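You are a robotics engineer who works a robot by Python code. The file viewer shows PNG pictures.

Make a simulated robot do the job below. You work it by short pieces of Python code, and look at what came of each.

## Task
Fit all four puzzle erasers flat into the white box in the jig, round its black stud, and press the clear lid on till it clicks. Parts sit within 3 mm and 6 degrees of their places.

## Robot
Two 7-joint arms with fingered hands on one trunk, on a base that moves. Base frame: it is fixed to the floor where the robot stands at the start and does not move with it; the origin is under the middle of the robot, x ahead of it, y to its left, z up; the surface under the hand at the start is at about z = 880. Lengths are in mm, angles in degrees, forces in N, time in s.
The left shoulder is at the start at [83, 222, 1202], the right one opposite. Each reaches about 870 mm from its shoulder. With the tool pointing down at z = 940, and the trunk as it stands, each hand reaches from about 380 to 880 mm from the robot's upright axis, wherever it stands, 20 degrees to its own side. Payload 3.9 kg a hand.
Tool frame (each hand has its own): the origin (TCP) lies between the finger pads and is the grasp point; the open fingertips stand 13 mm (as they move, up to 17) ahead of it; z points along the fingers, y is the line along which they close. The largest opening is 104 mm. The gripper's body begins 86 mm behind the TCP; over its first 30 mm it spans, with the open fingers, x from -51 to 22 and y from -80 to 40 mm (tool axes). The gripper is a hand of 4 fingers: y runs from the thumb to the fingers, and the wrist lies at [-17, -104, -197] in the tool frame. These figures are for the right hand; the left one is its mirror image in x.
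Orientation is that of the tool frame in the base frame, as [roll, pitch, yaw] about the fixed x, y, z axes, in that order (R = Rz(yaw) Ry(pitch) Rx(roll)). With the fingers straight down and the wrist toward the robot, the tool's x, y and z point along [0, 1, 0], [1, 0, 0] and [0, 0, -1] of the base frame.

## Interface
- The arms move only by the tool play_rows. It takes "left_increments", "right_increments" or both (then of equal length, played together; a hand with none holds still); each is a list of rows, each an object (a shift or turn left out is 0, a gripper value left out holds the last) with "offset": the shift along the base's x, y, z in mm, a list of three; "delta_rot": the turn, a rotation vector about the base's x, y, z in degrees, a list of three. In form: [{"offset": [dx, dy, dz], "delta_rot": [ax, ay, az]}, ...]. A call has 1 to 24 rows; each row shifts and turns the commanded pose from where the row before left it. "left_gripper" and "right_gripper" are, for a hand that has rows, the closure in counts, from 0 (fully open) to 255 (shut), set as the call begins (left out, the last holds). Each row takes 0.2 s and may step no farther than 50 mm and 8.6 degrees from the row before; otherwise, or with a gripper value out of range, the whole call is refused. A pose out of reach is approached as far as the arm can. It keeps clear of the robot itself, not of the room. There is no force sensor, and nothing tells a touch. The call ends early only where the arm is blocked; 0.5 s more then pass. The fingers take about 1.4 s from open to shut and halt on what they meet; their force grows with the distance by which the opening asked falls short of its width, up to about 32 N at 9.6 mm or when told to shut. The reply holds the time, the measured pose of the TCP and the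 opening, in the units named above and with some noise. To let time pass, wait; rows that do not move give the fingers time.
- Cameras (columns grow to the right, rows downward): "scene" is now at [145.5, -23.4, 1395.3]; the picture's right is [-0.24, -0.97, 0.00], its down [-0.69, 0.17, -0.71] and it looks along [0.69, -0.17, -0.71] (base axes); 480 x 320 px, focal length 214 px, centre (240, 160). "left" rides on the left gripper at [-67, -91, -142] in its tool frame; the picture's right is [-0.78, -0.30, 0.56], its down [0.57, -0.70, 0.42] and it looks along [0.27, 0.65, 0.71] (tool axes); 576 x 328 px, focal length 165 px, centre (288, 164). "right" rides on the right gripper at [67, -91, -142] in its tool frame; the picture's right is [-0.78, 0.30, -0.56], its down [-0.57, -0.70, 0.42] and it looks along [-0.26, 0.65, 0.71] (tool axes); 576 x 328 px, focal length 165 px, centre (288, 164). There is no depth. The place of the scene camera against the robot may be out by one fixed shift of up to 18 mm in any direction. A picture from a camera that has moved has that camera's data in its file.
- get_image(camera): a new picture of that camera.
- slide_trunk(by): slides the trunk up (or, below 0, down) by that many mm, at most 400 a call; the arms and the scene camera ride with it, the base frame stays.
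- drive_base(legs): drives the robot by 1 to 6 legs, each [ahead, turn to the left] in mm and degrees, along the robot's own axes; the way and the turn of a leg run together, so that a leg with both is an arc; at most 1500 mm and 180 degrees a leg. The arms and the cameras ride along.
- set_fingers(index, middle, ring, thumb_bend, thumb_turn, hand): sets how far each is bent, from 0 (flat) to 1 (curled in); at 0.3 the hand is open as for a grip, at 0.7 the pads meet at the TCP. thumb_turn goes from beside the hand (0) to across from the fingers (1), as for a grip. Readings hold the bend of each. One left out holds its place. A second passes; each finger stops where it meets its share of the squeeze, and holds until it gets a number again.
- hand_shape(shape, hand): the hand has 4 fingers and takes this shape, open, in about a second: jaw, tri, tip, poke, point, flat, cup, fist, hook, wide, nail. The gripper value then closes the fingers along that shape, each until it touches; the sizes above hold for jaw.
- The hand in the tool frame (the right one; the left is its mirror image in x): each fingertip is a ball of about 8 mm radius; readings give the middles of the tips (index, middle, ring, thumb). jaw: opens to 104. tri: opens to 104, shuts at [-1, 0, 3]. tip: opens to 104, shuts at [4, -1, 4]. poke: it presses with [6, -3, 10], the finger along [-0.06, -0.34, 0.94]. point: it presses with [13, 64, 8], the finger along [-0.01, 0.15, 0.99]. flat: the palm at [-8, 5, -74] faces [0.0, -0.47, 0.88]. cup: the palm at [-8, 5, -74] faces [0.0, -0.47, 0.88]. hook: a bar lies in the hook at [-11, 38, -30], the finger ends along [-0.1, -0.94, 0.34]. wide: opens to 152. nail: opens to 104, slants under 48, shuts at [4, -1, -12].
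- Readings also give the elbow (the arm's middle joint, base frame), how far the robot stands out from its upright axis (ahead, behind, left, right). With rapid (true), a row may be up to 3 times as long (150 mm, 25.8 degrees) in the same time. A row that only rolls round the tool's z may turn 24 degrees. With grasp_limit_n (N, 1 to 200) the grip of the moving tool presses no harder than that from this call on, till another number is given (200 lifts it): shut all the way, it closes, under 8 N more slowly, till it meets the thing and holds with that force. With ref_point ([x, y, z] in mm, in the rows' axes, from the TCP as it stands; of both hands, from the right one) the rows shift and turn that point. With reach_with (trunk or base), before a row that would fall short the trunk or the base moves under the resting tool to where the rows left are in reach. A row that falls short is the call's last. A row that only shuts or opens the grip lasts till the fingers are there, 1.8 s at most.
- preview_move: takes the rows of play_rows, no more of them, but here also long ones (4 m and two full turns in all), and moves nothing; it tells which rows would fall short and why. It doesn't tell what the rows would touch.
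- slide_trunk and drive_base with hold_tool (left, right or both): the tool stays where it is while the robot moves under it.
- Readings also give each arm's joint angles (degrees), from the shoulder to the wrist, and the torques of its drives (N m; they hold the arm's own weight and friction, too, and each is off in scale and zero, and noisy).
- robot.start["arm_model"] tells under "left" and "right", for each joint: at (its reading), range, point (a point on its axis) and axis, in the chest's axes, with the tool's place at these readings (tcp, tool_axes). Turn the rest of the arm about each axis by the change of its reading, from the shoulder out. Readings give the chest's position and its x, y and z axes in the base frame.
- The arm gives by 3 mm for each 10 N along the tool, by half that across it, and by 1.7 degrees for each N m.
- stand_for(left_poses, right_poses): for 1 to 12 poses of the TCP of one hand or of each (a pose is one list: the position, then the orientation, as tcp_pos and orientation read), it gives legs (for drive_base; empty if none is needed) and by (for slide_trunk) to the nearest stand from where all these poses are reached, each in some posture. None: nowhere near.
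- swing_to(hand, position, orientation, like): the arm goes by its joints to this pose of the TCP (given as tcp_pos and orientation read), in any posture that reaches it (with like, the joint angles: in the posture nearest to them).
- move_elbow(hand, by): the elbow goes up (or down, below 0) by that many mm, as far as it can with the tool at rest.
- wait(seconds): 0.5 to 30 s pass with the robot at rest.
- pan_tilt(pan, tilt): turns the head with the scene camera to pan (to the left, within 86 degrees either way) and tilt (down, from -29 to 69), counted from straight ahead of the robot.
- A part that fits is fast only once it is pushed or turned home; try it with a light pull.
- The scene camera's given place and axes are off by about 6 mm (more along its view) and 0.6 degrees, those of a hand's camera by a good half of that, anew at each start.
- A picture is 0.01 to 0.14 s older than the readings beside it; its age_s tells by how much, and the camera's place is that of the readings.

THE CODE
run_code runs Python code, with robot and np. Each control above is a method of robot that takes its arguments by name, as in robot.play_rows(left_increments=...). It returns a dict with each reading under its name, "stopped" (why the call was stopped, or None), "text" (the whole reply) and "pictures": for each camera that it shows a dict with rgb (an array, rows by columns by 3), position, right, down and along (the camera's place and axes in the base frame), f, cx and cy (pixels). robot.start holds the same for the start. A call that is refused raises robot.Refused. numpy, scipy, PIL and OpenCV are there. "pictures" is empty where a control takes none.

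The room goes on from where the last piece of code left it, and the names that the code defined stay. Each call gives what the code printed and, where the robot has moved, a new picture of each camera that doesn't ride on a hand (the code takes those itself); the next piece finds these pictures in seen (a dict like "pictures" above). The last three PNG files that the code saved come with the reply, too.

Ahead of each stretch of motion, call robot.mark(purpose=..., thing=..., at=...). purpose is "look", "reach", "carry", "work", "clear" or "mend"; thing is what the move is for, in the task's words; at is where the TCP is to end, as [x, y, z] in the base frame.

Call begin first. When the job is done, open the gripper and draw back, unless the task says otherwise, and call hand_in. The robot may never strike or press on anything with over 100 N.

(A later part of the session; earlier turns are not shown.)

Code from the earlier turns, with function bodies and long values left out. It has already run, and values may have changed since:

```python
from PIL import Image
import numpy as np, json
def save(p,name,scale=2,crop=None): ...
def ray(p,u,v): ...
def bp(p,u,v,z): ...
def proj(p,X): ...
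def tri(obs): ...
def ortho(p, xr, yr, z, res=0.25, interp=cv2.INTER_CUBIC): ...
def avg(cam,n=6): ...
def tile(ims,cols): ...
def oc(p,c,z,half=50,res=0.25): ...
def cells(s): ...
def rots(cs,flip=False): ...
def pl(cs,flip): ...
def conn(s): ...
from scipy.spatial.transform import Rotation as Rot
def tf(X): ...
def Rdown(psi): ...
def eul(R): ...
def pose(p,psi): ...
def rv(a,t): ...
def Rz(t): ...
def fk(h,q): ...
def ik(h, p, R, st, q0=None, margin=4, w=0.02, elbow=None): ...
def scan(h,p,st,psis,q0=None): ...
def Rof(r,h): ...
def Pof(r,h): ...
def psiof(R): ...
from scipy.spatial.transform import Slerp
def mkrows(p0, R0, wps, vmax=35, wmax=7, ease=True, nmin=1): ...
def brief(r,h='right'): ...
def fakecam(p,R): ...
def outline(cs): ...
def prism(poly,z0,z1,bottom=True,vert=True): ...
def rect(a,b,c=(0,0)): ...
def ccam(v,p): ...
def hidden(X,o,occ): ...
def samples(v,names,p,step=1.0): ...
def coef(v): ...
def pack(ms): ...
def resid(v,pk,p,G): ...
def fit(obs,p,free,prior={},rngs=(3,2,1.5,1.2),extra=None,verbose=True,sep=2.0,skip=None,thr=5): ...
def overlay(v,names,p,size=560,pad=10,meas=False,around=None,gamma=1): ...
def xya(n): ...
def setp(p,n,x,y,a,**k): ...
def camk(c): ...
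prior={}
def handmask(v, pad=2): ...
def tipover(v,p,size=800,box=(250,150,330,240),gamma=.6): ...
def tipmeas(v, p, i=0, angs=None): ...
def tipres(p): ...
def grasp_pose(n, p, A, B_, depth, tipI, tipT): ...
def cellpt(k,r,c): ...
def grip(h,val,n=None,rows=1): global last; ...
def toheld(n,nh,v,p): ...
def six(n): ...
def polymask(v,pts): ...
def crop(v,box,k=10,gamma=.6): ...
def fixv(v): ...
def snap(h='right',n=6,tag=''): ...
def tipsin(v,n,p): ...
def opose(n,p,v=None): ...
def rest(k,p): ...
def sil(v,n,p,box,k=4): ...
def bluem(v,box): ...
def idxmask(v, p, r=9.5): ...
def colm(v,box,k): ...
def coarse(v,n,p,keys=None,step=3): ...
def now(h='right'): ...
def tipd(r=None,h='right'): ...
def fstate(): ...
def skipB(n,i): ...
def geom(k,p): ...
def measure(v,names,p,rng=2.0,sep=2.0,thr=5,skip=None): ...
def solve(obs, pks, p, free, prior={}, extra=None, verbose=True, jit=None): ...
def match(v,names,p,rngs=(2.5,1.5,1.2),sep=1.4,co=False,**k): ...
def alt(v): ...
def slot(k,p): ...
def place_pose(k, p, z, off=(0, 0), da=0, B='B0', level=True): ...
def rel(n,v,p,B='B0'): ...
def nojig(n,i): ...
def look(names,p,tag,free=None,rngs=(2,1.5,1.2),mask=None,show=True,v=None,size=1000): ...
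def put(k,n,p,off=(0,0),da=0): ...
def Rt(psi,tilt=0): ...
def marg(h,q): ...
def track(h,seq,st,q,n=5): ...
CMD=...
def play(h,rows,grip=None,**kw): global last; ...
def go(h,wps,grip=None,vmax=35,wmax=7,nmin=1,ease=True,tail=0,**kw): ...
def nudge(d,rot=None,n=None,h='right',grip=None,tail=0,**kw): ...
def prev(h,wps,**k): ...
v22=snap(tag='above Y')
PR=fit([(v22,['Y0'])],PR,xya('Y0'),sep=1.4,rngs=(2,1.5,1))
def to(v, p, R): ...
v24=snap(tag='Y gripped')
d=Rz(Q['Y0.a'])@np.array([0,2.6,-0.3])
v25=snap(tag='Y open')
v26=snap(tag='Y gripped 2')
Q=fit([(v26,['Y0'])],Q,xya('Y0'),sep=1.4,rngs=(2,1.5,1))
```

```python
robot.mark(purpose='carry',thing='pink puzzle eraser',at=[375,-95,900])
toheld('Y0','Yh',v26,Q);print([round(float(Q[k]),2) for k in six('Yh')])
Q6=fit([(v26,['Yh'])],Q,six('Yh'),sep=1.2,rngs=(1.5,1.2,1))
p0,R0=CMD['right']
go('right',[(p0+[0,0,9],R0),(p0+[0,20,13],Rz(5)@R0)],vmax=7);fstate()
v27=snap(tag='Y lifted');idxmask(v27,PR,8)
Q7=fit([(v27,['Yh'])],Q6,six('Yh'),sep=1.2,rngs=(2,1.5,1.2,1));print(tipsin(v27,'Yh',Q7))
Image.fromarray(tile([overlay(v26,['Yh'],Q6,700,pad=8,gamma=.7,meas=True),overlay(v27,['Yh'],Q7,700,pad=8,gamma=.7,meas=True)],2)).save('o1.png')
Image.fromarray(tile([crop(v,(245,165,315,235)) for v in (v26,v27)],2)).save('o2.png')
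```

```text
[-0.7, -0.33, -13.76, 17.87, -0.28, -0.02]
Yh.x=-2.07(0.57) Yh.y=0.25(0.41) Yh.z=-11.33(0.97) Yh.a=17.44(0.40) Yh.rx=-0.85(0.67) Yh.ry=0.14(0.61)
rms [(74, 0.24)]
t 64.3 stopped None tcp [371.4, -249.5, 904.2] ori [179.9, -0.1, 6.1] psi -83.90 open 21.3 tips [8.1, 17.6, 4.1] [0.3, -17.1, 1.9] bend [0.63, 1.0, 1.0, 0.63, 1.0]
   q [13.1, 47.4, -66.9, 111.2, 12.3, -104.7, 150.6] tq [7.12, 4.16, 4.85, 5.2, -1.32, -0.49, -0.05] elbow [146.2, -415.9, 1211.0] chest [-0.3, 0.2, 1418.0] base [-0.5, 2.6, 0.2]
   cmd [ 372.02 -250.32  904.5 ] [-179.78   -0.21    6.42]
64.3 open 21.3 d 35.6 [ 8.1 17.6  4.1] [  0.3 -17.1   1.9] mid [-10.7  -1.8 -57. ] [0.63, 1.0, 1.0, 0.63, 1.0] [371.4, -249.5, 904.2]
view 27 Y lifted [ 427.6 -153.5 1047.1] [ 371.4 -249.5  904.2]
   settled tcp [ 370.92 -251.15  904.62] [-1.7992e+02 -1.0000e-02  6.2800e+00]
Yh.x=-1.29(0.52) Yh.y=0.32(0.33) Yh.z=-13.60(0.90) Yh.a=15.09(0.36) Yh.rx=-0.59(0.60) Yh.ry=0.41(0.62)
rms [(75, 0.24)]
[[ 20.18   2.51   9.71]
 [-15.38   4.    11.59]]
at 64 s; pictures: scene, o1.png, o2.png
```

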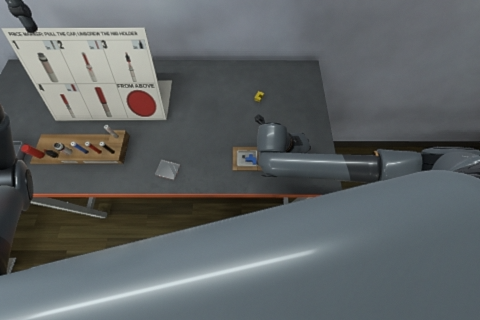

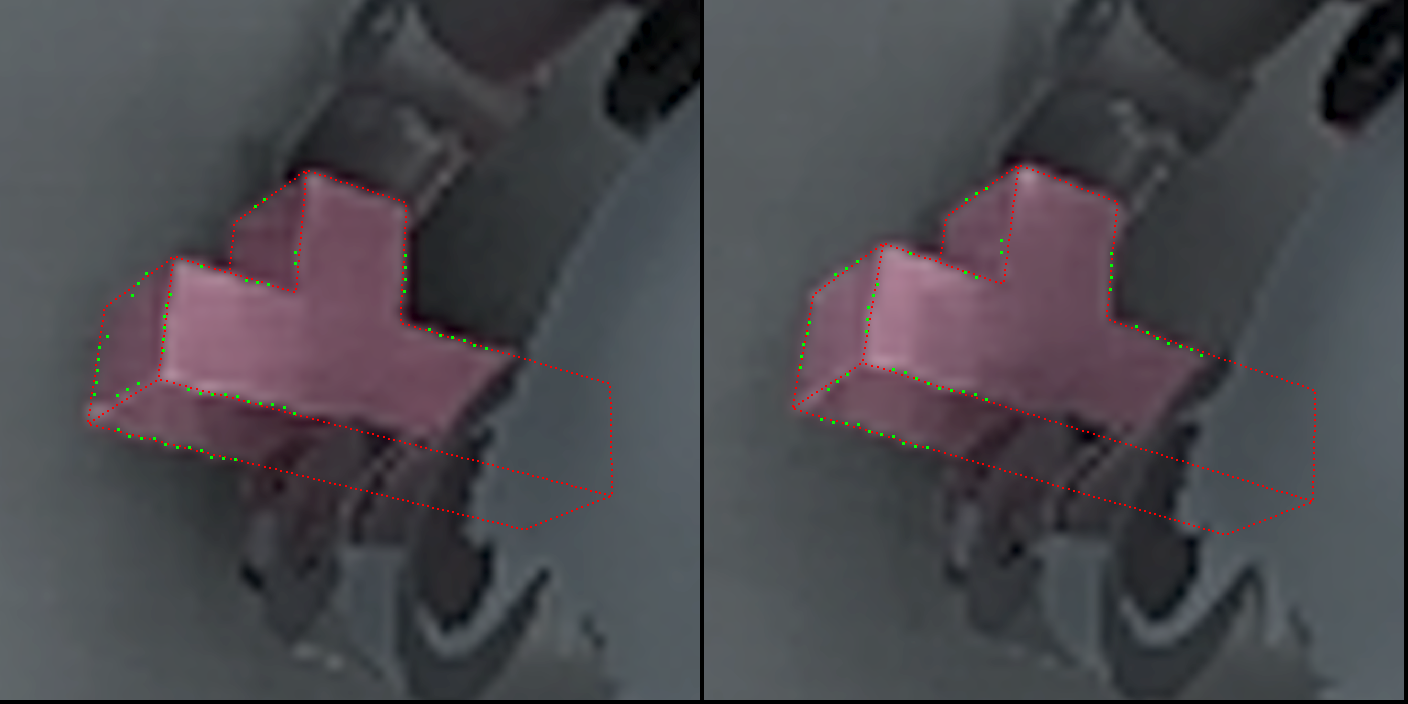

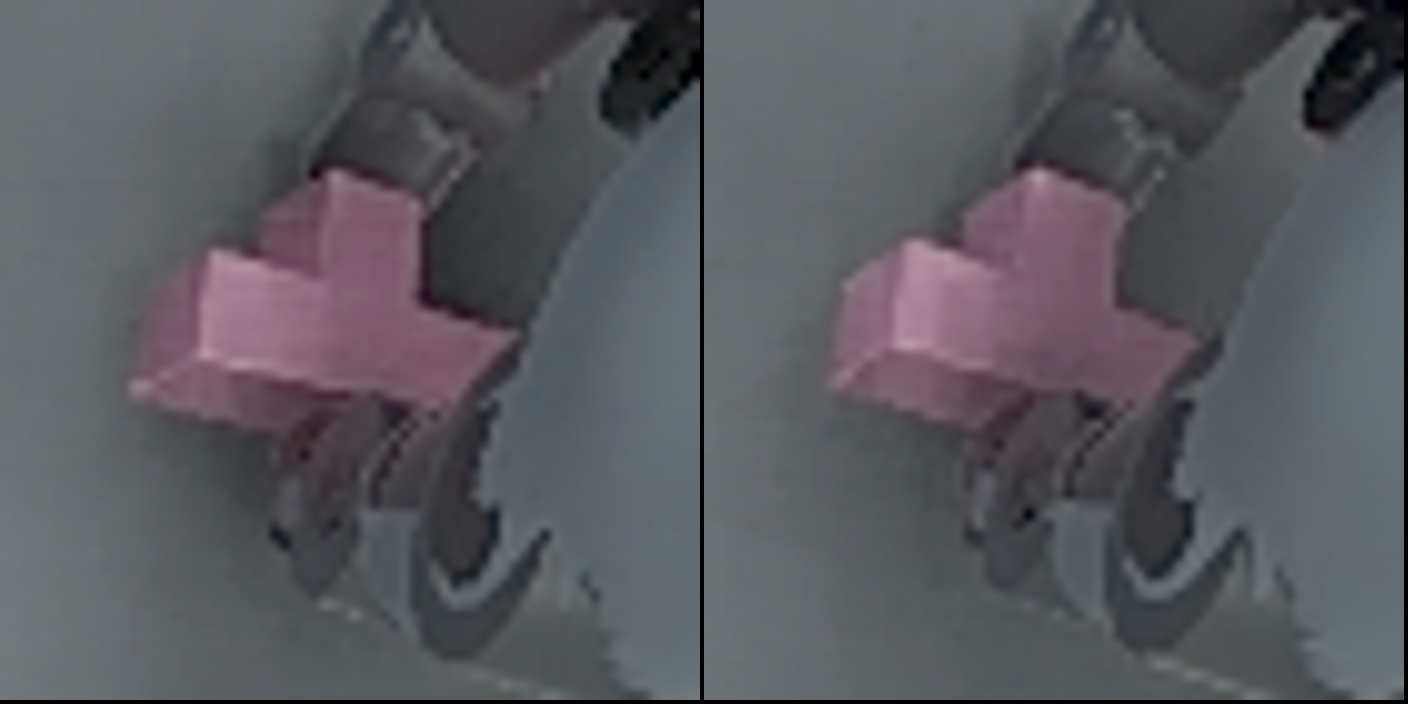

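```python
PR.update({k:Q7[k] for k in six('Yh')});PR.update({'Yh.z':-13.5,'Yh.rx':-.3,'Yh.ry':.2})
PR=fit([(v27,['Yh'])],PR,xya('Yh'),sep=1.2,rngs=(1.2,1))
pp,Rp=place_pose('Y',PR,22);pp=pp+[0.3,0.3,0.7];print(pp,eul(Rp))
Rm=Slerp([0,1],Rot.from_matrix([CMD['right'][1],Rp]))(.55).as_matrix()
go('right',[((373,-180,924),Rm),(pp+[0,-12,8],Rp),(pp,Rp)],vmax=24,wmax=6);fstate()
v28=snap(tag='Y over slot');idxmask(v28,PR,8)
def follow(p,q,names):
    # move placed pieces along with the box
    R0,t0=opose('B0',p);R1,t1=opose('B0',q);q=dict(q)
    for n in names:
        R,t=opose(n,p);t=R1@R0.T@(t-t0)+t1;setp(q,n,t[0],t[1],p[n+'.a']+q['B0.a']-p['B0.a'],z=t[2]-q['zt'])
    return q
Q=fit([(v28,['B0','Fb','Yh'])],PR,xya('B0')+xya('Yh'),sep=1.4,rngs=(3,2,1.5),skip=nojig);Q=follow(PR,Q,['Fb'])
v28,Q=look(['B0','Fb','Yh'],Q,'',v=v28)
```

```text
Yh.x=-1.35(0.10) Yh.y=0.43(0.08) Yh.a=15.07(0.34)
rms [(72, 0.2)]
[376.75352251 -94.55610162 914.34649872] [np.float64(179.79999817227989), np.float64(-0.29999939075884174), np.float64(61.48266788062389)]
t 67.3 stopped None tcp [374.9, -92.1, 915.3] ori [179.7, -0.4, 61.4] psi -28.60 open 21.2 tips [8.1, 17.6, 4.1] [0.3, -17.1, 1.9] bend [0.63, 1.0, 1.0, 0.63, 1.0]
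   q [27.4, 41.8, -90.3, 113.4, -5.1, -90.9, 123.5] tq [6.56, 2.43, 5.03, 6.13, -1.49, -0.24, 0.0] elbow [204.4, -383.5, 1215.5] chest [-0.4, 0.2, 1418.0] base [-0.5, 2.6, 0.2]
   cmd [376.75 -94.56 914.35] [179.8   -0.3   61.48]
67.3 open 21.2 d 35.6 [ 8.1 17.6  4.1] [  0.3 -17.1   1.9] mid [-10.7  -1.8 -57. ] [0.63, 1.0, 1.0, 0.63, 1.0] [374.9, -92.1, 915.3]
view 28 Y over slot [ 328.1    8.  1057.8] [374.9 -92.1 915.3]
   settled tcp [377.03 -93.88 915.4 ] [179.73  -0.42  61.38]
B0.x=391.79(0.08) B0.y=-104.76(0.06) B0.a=-13.31(0.17) Yh.x=-1.22(0.11) Yh.y=0.54(0.09) Yh.a=15.59(0.39)
rms [(221, 0.23)]
B0.z=0.53(0.31) B0.x=391.55(0.16) B0.y=-104.51(0.16) B0.a=-13.35(0.16) Fb.x=382.51(0.32) Fb.y=-119.19(0.87) Fb.a=-11.63(4.05) Yh.x=-1.24(0.11) Yh.y=0.56(0.10) Yh.a=15.56(0.37)
rms [(225, 0.19)]
Fb off slot (far,left,up) [ 0.88 -1.28  1.47] rot [0.   0.   1.72]
Yh off slot (far,left,up) [-1.21  0.4  23.23] rot [ 0.1  -0.11  0.29]
at 67 s; pictures: scene, o1.png
```

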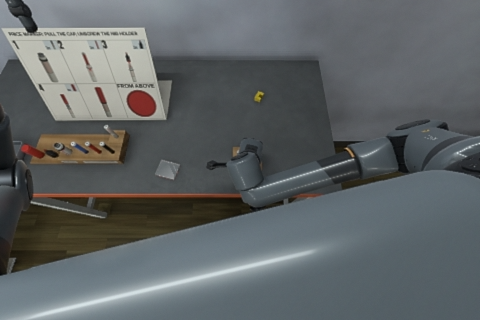

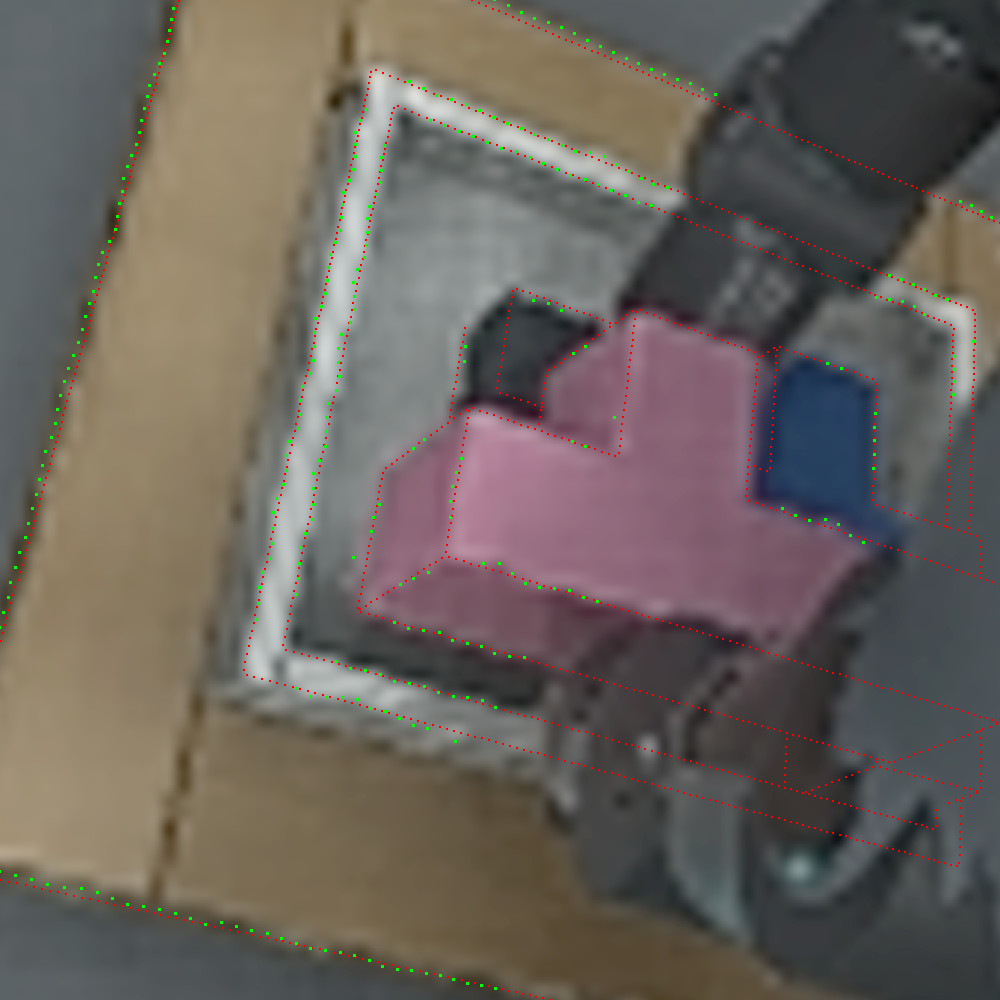

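```python
PF=follow(PR,Q,['Fb']);PF.update({k:Q[k] for k in xya('Yh')})
def look2(h,placed,p,tag,v=None,rngs=(2,1.5,1.2),zs=.6):
    # box (with the placed pieces riding on it) and the held piece in one picture
    if v is None:v=snap(tag=tag);idxmask(v,p,8)
    names=['B0']+placed+([h] if h else []);q=dict(p)
    for rg in (rngs[:1],rngs[1:]):
        q2=fit([(v,names)],q,['B0.z']+xya('B0')+(xya(h) if h else []),dict(prior,**{'B0.z':(0,zs)}),sep=1.4,rngs=rg,skip=lambda n,i:nojig(n,i) or n in placed,verbose=len(rg)>1);q=follow(q,q2,placed)
    if h:rel(h,v,q)
    Image.fromarray(overlay(v,names,q,1000,pad=-8,gamma=.7,meas=True)).save('o1.png');return v,q
nudge([1.1,-0.35,-5],n=2,tail=1);fstate()
v29,Q=look2('Yh',['Fb'],PF,'Y at F top')
```

```text
t 68.2 stopped None tcp [377.1, -94.0, 911.1] ori [179.8, -0.4, 61.3] psi -28.70 open 21.3 tips [8.1, 17.6, 4.1] [0.3, -17.1, 1.9] bend [0.63, 1.0, 1.0, 0.63, 1.0]
   q [27.2, 41.5, -90.3, 112.0, -5.3, -89.9, 123.7] tq [7.41, 1.75, 5.49, 6.0, -1.35, -0.44, 0.02] elbow [205.4, -382.6, 1213.3] chest [-0.3, 0.1, 1418.1] base [-0.5, 2.6, 0.2]
   cmd [377.74 -95.15 909.35] [179.8   -0.3   61.48]
68.2 open 21.3 d 35.6 [ 8.1 17.6  4.1] [  0.3 -17.1   1.9] mid [-10.7  -1.8 -57. ] [0.63, 1.0, 1.0, 0.63, 1.0] [377.1, -94.0, 911.1]
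view 29 Y at F top [ 330.8    6.3 1053.4] [377.1 -94.  911.1]
   settled tcp [379.68 -95.46 910.91] [179.75  -0.47  61.35]
B0.z=1.50(0.35) B0.x=392.78(0.18) B0.y=-105.68(0.17) B0.a=-13.19(0.17) Yh.x=-1.24(0.10) Yh.y=0.57(0.10) Yh.a=15.79(0.36)
rms [(205, 0.22)]
Yh off slot (far,left,up) [ 0.29  0.39 17.77] rot [ 0.15 -0.09  0.32]
at 68 s; pictures: scene, o1.png
```

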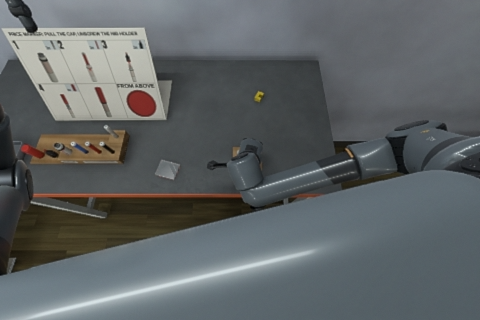

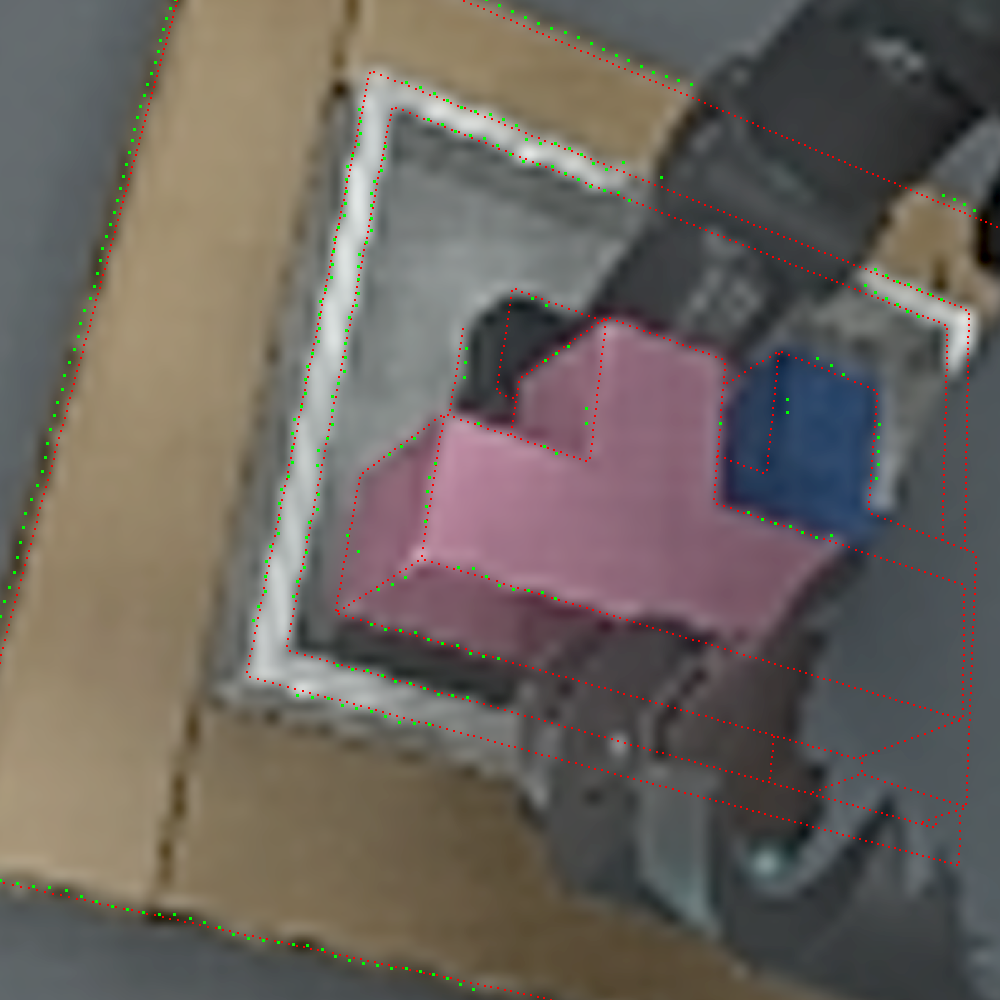

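```python
nudge([-0.3,-0.2,-5.2],n=3,tail=1);fstate()
v30,Q=look2('Yh',['Fb'],Q,'Y at rim')
Image.fromarray(tile([crop(v,(225,150,315,235),8) for v in (v29,v30)],2)).save('o2.png')
```

```text
t 69.2 stopped None tcp [377.3, -93.5, 905.4] ori [179.8, -0.5, 61.4] psi -28.60 open 21.2 tips [8.1, 17.6, 4.1] [0.3, -17.1, 1.9] bend [0.63, 1.0, 1.0, 0.63, 1.0]
   q [27.0, 41.1, -90.4, 111.1, -5.5, -89.3, 123.9] tq [6.6, 1.29, 4.75, 6.04, -1.49, -0.32, 0.03] elbow [205.2, -384.0, 1208.5] chest [-0.2, 0.1, 1418.0] base [-0.5, 2.6, 0.2]
   cmd [377.4  -95.28 904.15] [179.8   -0.3   61.48]
69.2 open 21.2 d 35.6 [ 8.1 17.6  4.1] [  0.3 -17.1   1.9] mid [-10.7  -1.8 -57. ] [0.63, 1.0, 1.0, 0.63, 1.0] [377.3, -93.5, 905.4]
view 30 Y at rim [ 329.9    8.1 1045.8] [377.3 -93.5 905.4]
   settled tcp [378.42 -93.57 903.12] [179.89  -0.45  61.33]
B0.z=-0.08(0.35) B0.x=391.22(0.20) B0.y=-103.74(0.19) B0.a=-13.06(0.17) Yh.x=-1.19(0.12) Yh.y=0.53(0.11) Yh.a=15.80(0.40)
rms [(183, 0.18)]
Yh off slot (far,left,up) [ 0.63  0.39 11.56] rot [0.17 0.04 0.19]
at 69 s; pictures: scene, o1.png, o2.png
```

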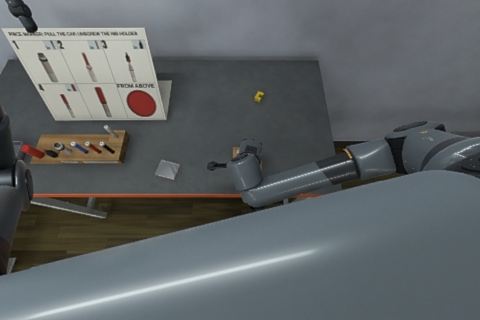

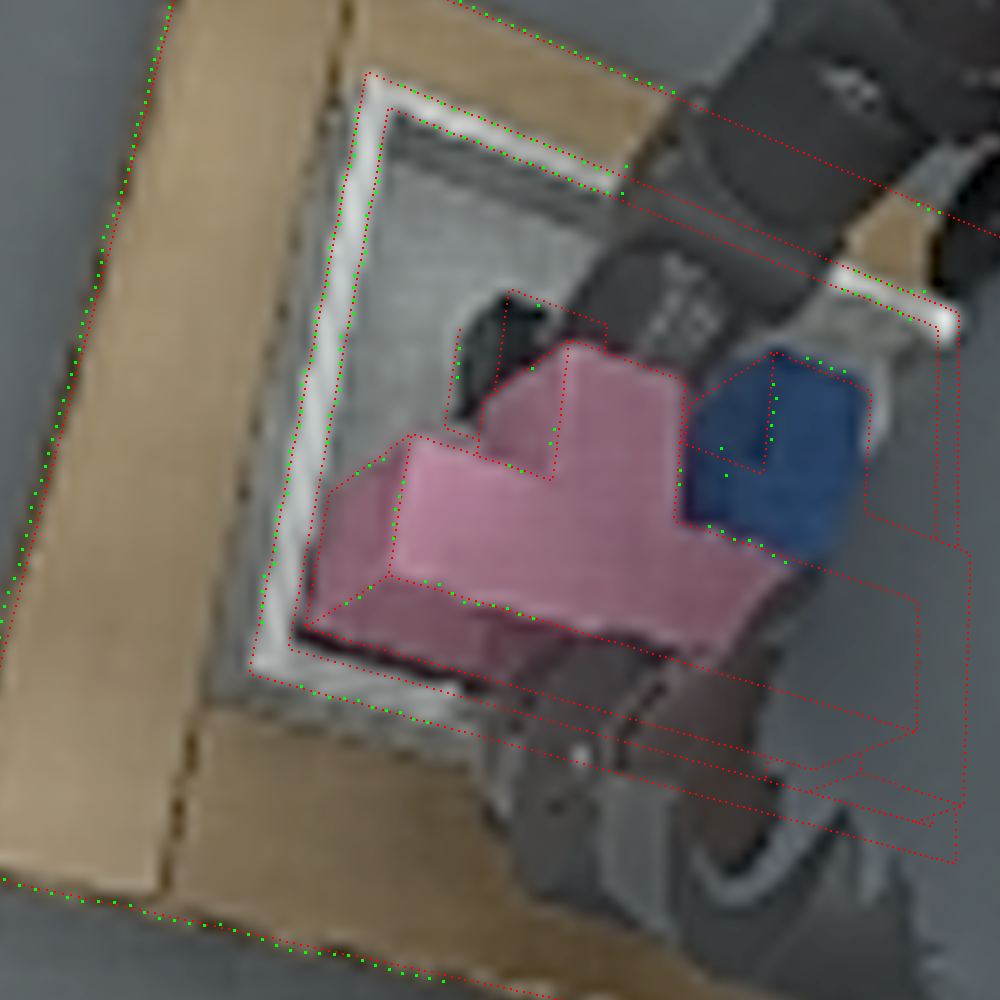

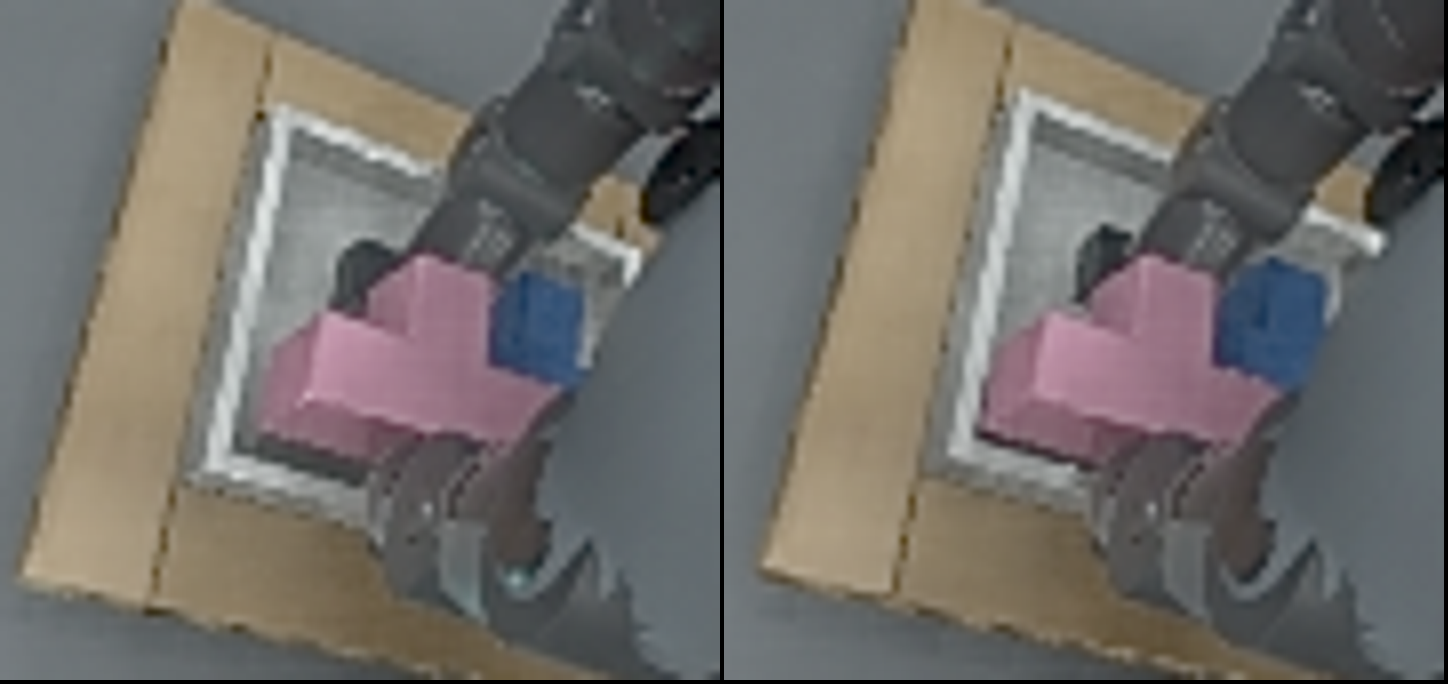

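```python
nudge([-0.2,-0.15,-3.5],n=2,tail=1);fstate()
v31,Q=look2('Yh',['Fb'],Q,'Y in rim')
Image.fromarray(tile([crop(v,(225,150,315,235),8) for v in (v30,v31)],2)).save('o2.png')
```

```text
t 69.9 stopped None tcp [377.2, -94.1, 904.5] ori [179.5, -0.6, 61.3] psi -28.71 open 21.3 tips [8.1, 17.6, 4.1] [0.3, -17.1, 1.9] bend [0.63, 1.0, 1.0, 0.63, 1.0]
   q [26.9, 41.0, -90.5, 110.7, -5.9, -89.1, 124.1] tq [5.06, 2.32, 3.2, 5.44, -0.61, -0.06, -0.04] elbow [204.7, -381.3, 1210.5] chest [-0.8, 0.1, 1418.1] base [-0.5, 2.6, 0.2]
   cmd [377.17 -95.38 900.65] [179.8   -0.3   61.48]
69.9 open 21.3 d 35.6 [ 8.1 17.6  4.1] [  0.3 -17.1   1.9] mid [-10.7  -1.8 -57. ] [0.63, 1.0, 1.0, 0.63, 1.0] [377.2, -94.1, 904.5]
view 31 Y in rim [ 329.1    7.  1045.3] [377.2 -94.1 904.5]
   settled tcp [378.27 -95.   903.08] [179.53  -0.55  61.19]
B0.z=0.96(0.35) B0.x=391.24(0.20) B0.y=-104.69(0.19) B0.a=-13.03(0.18) Yh.x=-1.41(0.10) Yh.y=0.51(0.10) Yh.a=15.23(0.34)
rms [(178, 0.2)]
Yh off slot (far,left,up) [ 0.43 -0.06 10.47] rot [ 0.17 -0.33 -0.55]
at 70 s; pictures: scene, o1.png, o2.png
```

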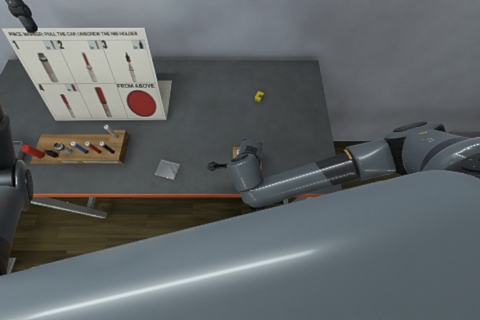

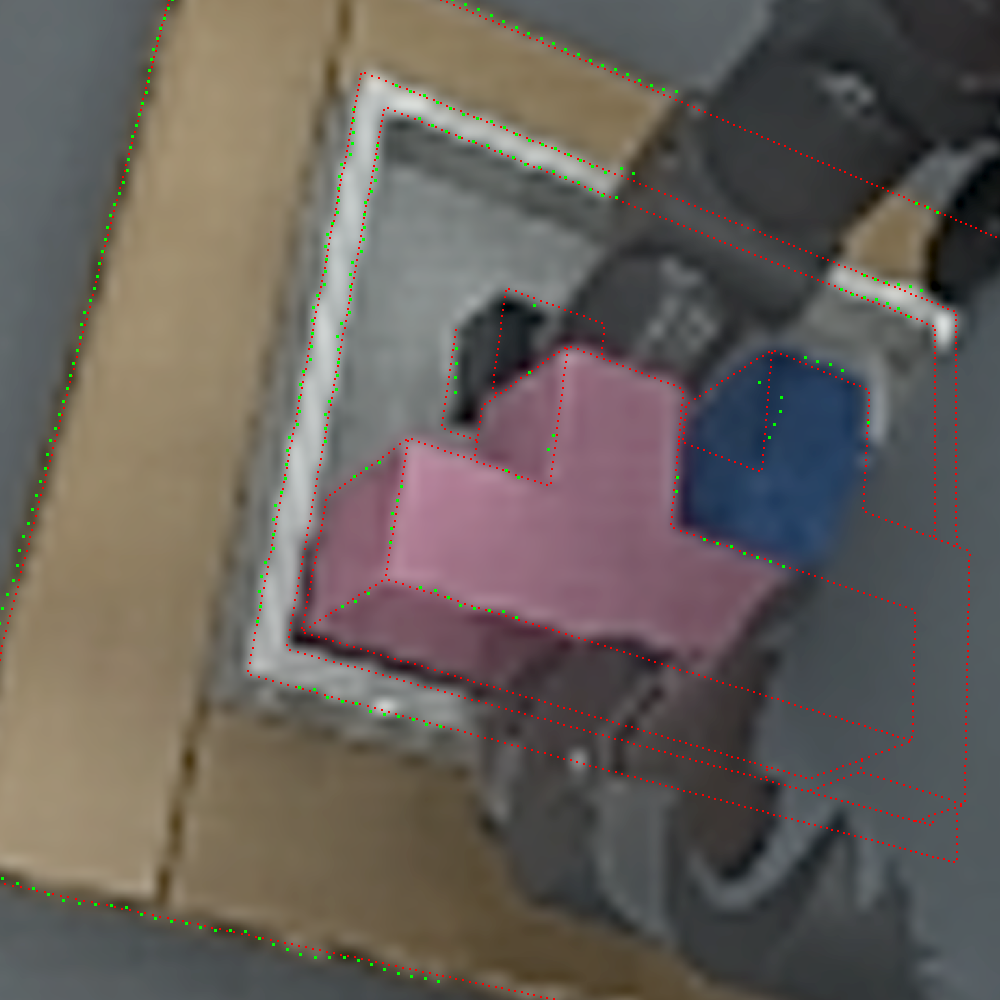

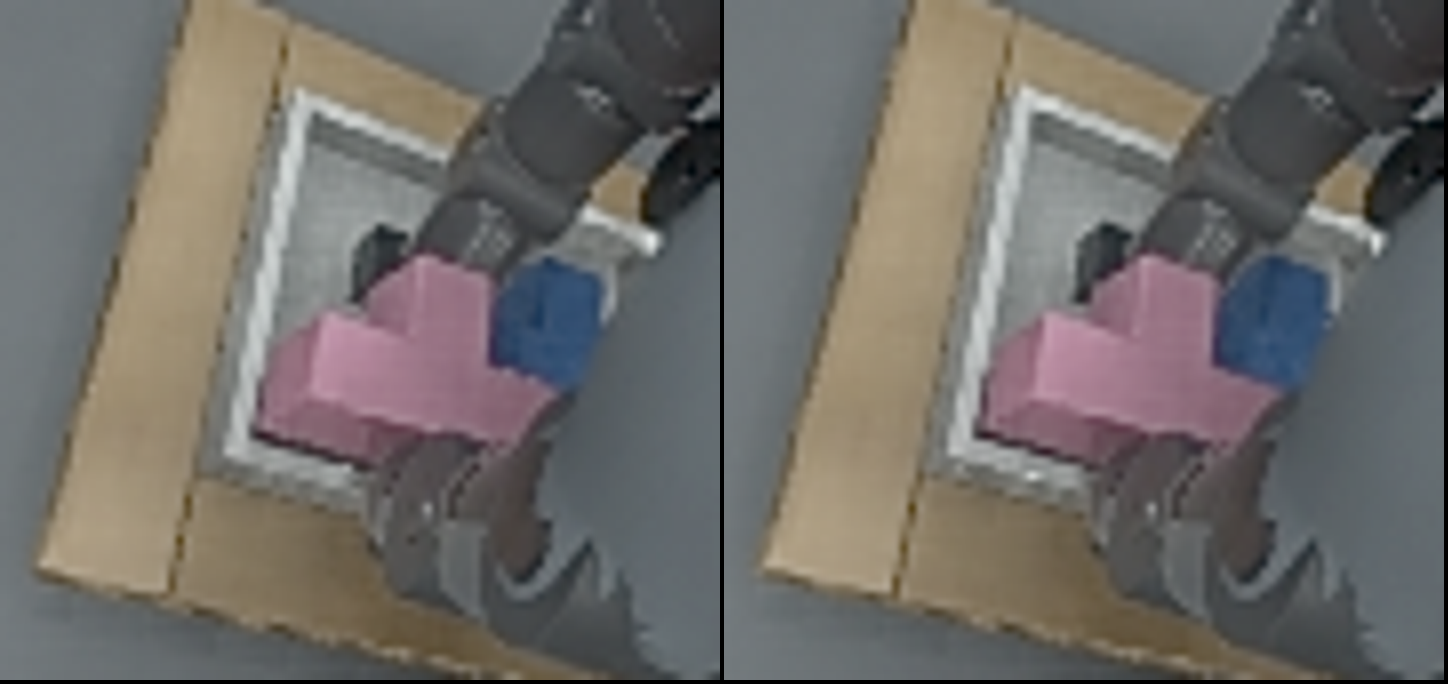

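```python
nudge([0,0,2.4],rot=[0,0,0.9],n=1,tail=1);fstate()
v32,Q=look2('Yh',['Fb'],Q,'Y eased')
robot.mark(purpose='clear',thing='pink puzzle eraser',at=[377,-95,935])
grip('right',178,rows=4);fstate()
v33=snap(tag='Y released');idxmask(v33,PR,8)
Image.fromarray(tile([crop(v,(225,150,315,235),8) for v in (v32,v33)],2)).save('o2.png')
```

```text
t 70.4 stopped None tcp [377.2, -94.3, 904.6] ori [179.2, -0.2, 62.4] psi -27.60 open 21.3 tips [8.1, 17.6, 4.1] [0.3, -17.1, 1.9] bend [0.63, 1.0, 1.0, 0.63, 1.0]
   q [27.1, 41.1, -90.8, 110.8, -6.1, -89.1, 123.4] tq [6.86, 2.34, 4.24, 6.1, -1.19, -0.04, -0.09] elbow [203.9, -380.2, 1211.8] chest [-0.4, 0.2, 1418.0] base [-0.5, 2.6, 0.2]
   cmd [377.17 -95.38 903.05] [179.8   -0.3   62.38]
70.4 open 21.3 d 35.6 [ 8.1 17.6  4.1] [  0.3 -17.1   1.9] mid [-10.7  -1.8 -57. ] [0.63, 1.0, 1.0, 0.63, 1.0] [377.2, -94.3, 904.6]
view 32 Y eased [ 327.1    8.  1046.3] [377.2 -94.3 904.6]
   settled tcp [378.19 -94.22 904.91] [ 1.7929e+02 -1.6000e-01  6.2240e+01]
B0.z=1.89(0.39) B0.x=391.43(0.23) B0.y=-104.02(0.21) B0.a=-13.23(0.19) Yh.x=-1.38(0.11) Yh.y=0.48(0.11) Yh.a=15.34(0.34)
rms [(175, 0.22)]
Yh off slot (far,left,up) [ 0.17 -0.23 11.37] rot [-0.27 -0.46  0.8 ]
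t 72.4 stopped None tcp [378.3, -95.0, 905.3] ori [179.2, -0.2, 62.4] psi -27.60 open 29.7 tips [9.2, 22.2, 3.9] [-1.3, -23.1, 3.1] bend [0.58, 1.0, 1.0, 0.59, 1.0]
   q [27.1, 41.1, -90.8, 110.9, -6.1, -89.1, 123.3] tq [6.69, 2.28, 4.07, 5.42, -1.28, -0.21, -0.02] elbow [203.9, -380.2, 1211.8] chest [-0.7, 0.1, 1418.1] base [-0.5, 2.6, 0.2]
72.4 open 29.7 d 46.5 [ 9.2 22.2  3.9] [ -1.3 -23.1   3.1] mid [-10.7  -1.8 -57. ] [0.58, 1.0, 1.0, 0.59, 1.0] [378.3, -95.0, 905.3]
view 33 Y released [ 327.3    7.9 1046.5] [378.3 -95.  905.3]
   settled tcp [378.39 -94.28 905.09] [ 1.793e+02 -1.700e-01  6.224e+01]
at 73 s; pictures: scene, o1.png, o2.png
```

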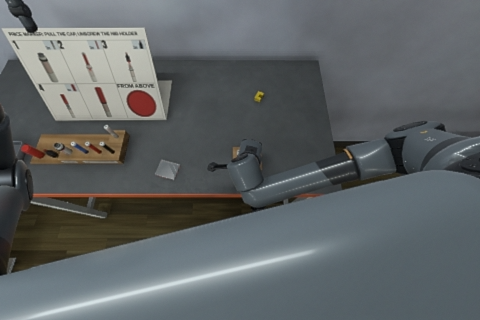

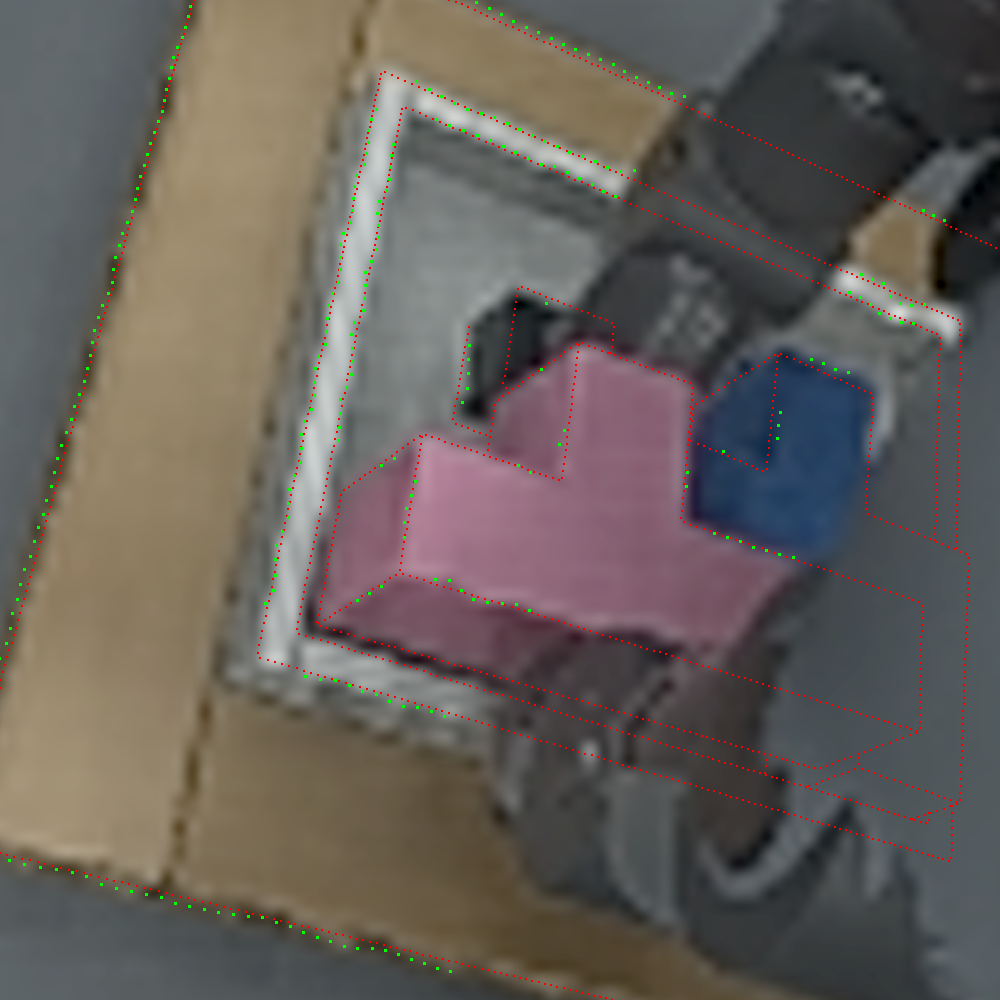

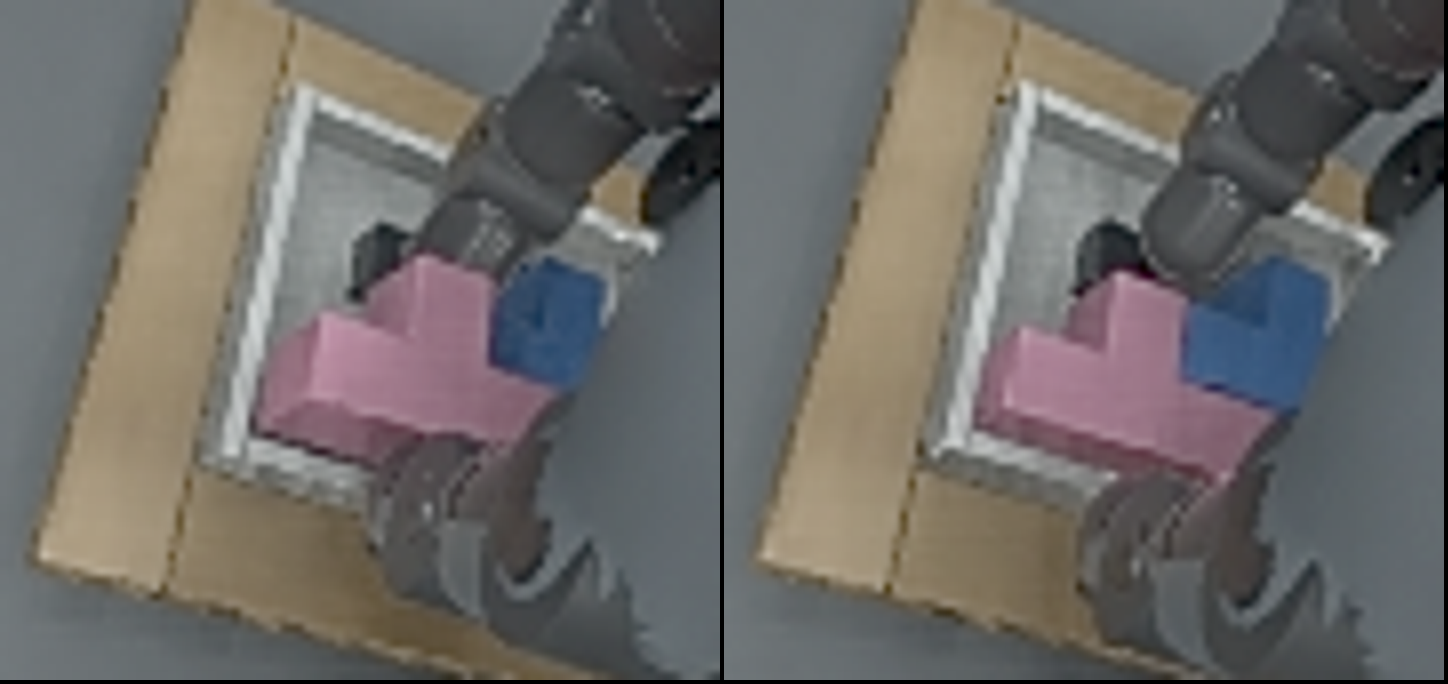

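```python
p0,R0=CMD['right']
go('right',[(p0+[0,0,14],R0),(p0+[22,-8,42],Rdown(-20))],vmax=16)
PF=dict(Q);PF.update({'B0.z':0,'B0.x':391,'B0.y':-104.2});PF=follow(Q,PF,['Fb']);put('Y','Yb',PF)
v34,Q=look2(None,['Fb','Yb'],PF,'Y placed',rngs=(3,2,1.5,1.2))
Q=fit([(v34,['B0','Fb','Yb'])],Q,xya('Fb')+xya('Yb'),sep=1.4,rngs=(1.5,1.2),skip=nojig);rel('Fb',v34,Q);rel('Yb',v34,Q)
Image.fromarray(overlay(v34,['B0','Fb','Yb'],Q,1000,pad=-8,gamma=.7,meas=True)).save('o1.png');save(v22,'c.png',2)
```

```text
t 74.1 stopped None tcp [398.1, -102.1, 945.1] ori [179.6, -0.1, 70.1] psi -19.90 open 33.4 tips [9.1, 22.5, 3.6] [0.1, -24.3, 2.5] bend [0.58, 0.93, 0.95, 0.58, 1.0]
   q [31.2, 48.1, -89.3, 118.6, -3.2, -85.5, 115.5] tq [7.98, 2.54, 5.58, 5.41, -1.5, -0.37, 0.03] elbow [216.3, -406.5, 1239.9] chest [-0.3, -1.2, 1416.4] base [-0.5, 2.6, 0.2]
   cmd [ 399.17 -103.38  945.05] [180.   0.  70.]
view 34 Y placed [ 336.8   -8.2 1086.1] [ 398.1 -102.1  945.1]
   settled tcp [ 399.79 -102.56  944.05] [1.7986e+02 6.0000e-02 7.0040e+01]
B0.z=1.40(0.27) B0.x=391.86(0.10) B0.y=-104.24(0.10) B0.a=-13.31(0.13)
rms [(203, 0.16)]
Fb.x=391.17(0.42) Fb.y=-80.38(1.13) Fb.a=-13.44(3.04) Yb.x=378.04(0.08) Yb.y=-93.67(0.09) Yb.a=-13.68(0.32)
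rms [(246, 0.2)]
Fb off slot (far,left,up) [ 0.12 38.14  2.  ] rot [ 0.    0.   -0.13]
Yb off slot (far,left,up) [ 0.46 -0.43  2.  ] rot [ 0.    0.   -0.37]
at 74 s; pictures: scene, o1.png, c.png
```

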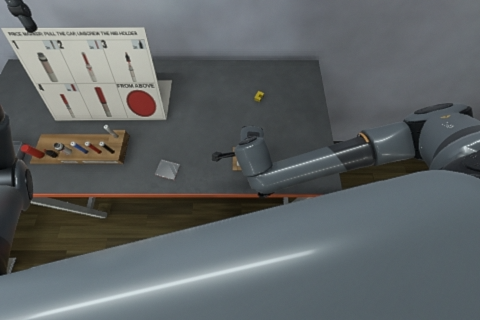

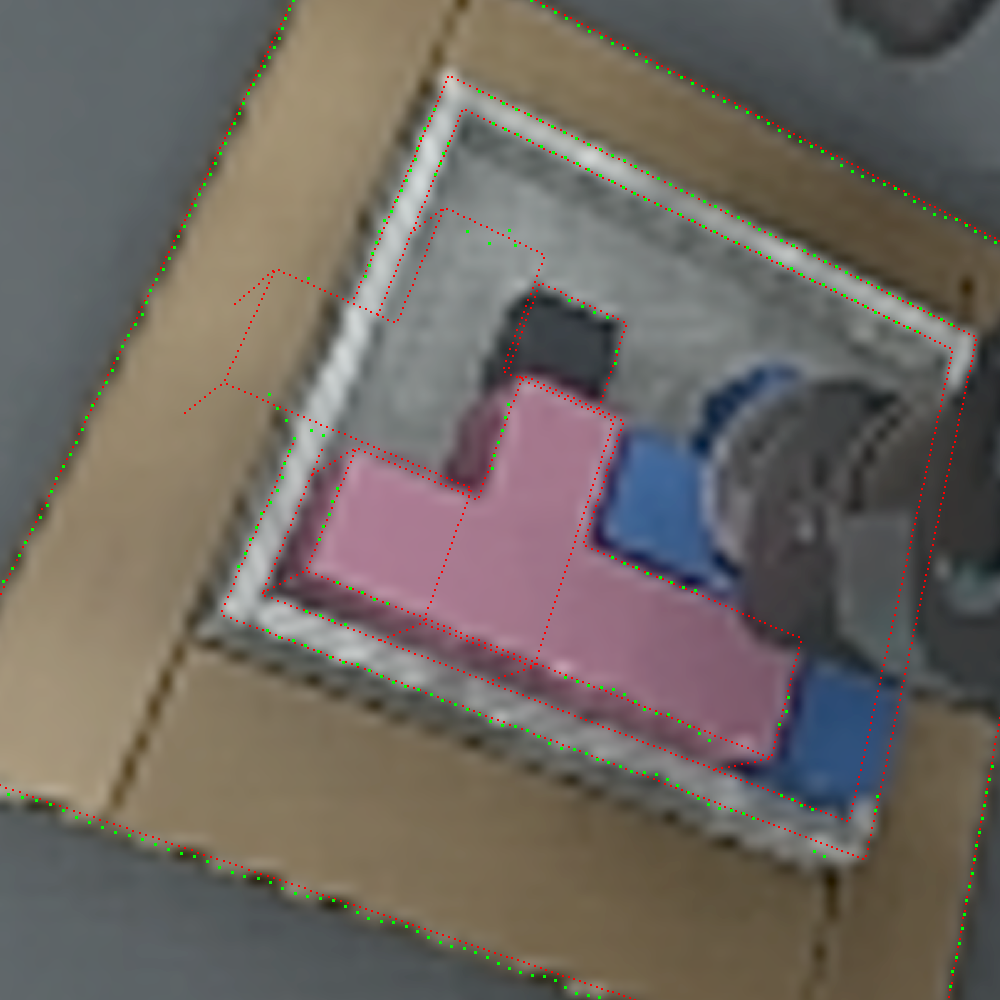

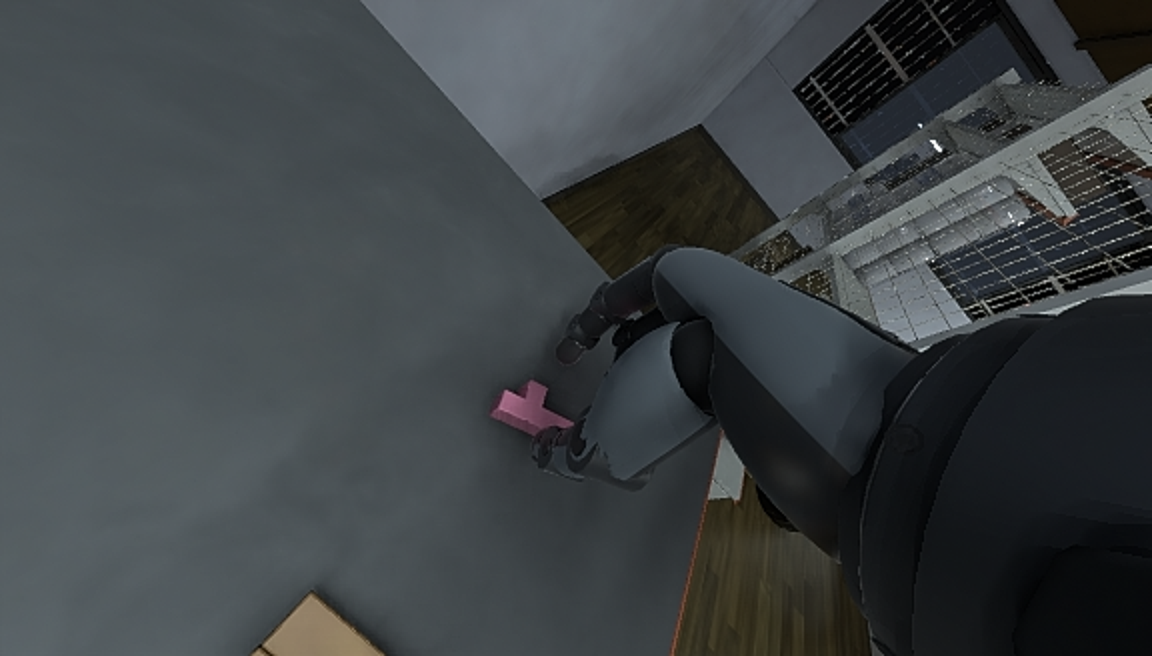

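```python
put('F','Fb',Q,off=(-.23,-.37),da=-1.7);PB=dict(Q)
UA=cellpt('U',.4,4.5)+[0,-6];UB=cellpt('U',.4,1.5)+[0,6];UI,UT=[8.9,23.3,3.9],[-0.8,-24.3,2.4]
pg,psi=grasp_pose('U0',PR,UA,UB,4.2,UI,UT);pg[2]=892.5;print(pg,psi)
robot.mark(purpose='reach',thing='yellow puzzle eraser',at=[float(x) for x in pg])
go('right',[((540,-175,945),Rdown(50))],grip=128,vmax=30,wmax=7.5)
last=robot.slide_trunk(by=-246,hold_tool='right');brief(last);print(now()[0],CMD['right'][0])
prev('right',[(pg+[-20,5,40],Rdown(psi-12)),(pg+[0,0,26],Rdown(psi)),(pg,Rdown(psi))],wmax=7.5)
```

```text
[ 642.13577809 -212.56818913  892.5       ] 128.2074015216951
t 77.1 stopped None tcp [540.2, -173.7, 946.5] ori [179.9, 0.0, 140.0] psi 50.00 open 50.2 tips [10.3, 32.8, 4.5] [0.6, -35.6, 2.9] bend [0.51, 0.93, 0.95, 0.53, 1.0]
   q [65.3, 61.9, -113.4, 94.2, 17.7, -2.0, 62.1] tq [12.95, 6.31, 7.61, 0.49, -0.47, 0.29, -0.09] elbow [287.8, -424.4, 1382.5] chest [0.0, 0.5, 1415.7] base [-0.5, 2.6, 0.2]
   cmd [ 540. -175.  945.] [180.   0. 140.]
t 80.0 stopped None tcp [539.6, -173.7, 945.2] ori [179.9, 0.0, 139.8] psi 49.80 open 50.2 tips [10.3, 32.8, 4.5] [0.6, -35.6, 2.9] bend [0.51, 0.93, 0.95, 0.53, 1.0]
   q [105.7, 70.5, -142.2, 112.4, 20.9, 2.6, 74.7] tq [12.72, 2.2, 6.53, -1.85, -0.1, 0.23, -0.05] elbow [273.6, -417.7, 1377.9] chest [1.2, -0.3, 1261.0] base [-0.5, 2.6, 0.2]
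[ 539.32425426 -174.58777029  944.2391919 ] [ 540. -175.  945.]
14 right hand would fall short: row 12, 13, 14 (row 12: joint 3 at its end (1 is at the shoulder); short by 9.0 mm and 3.0 degrees; the last pose is in reach with the trunk moved by -100.0 mm; with reach_with the robot looks for a place from which the rows are in reach)
right fingertips at the last pose, as now bent (base frame): [[614.0, -192.0, 890.0], [653.0, -208.0, 939.0], [670.0, -199.0, 947.0], [663.0, -239.0, 890.0]]
at 80 s; pictures: scene
```

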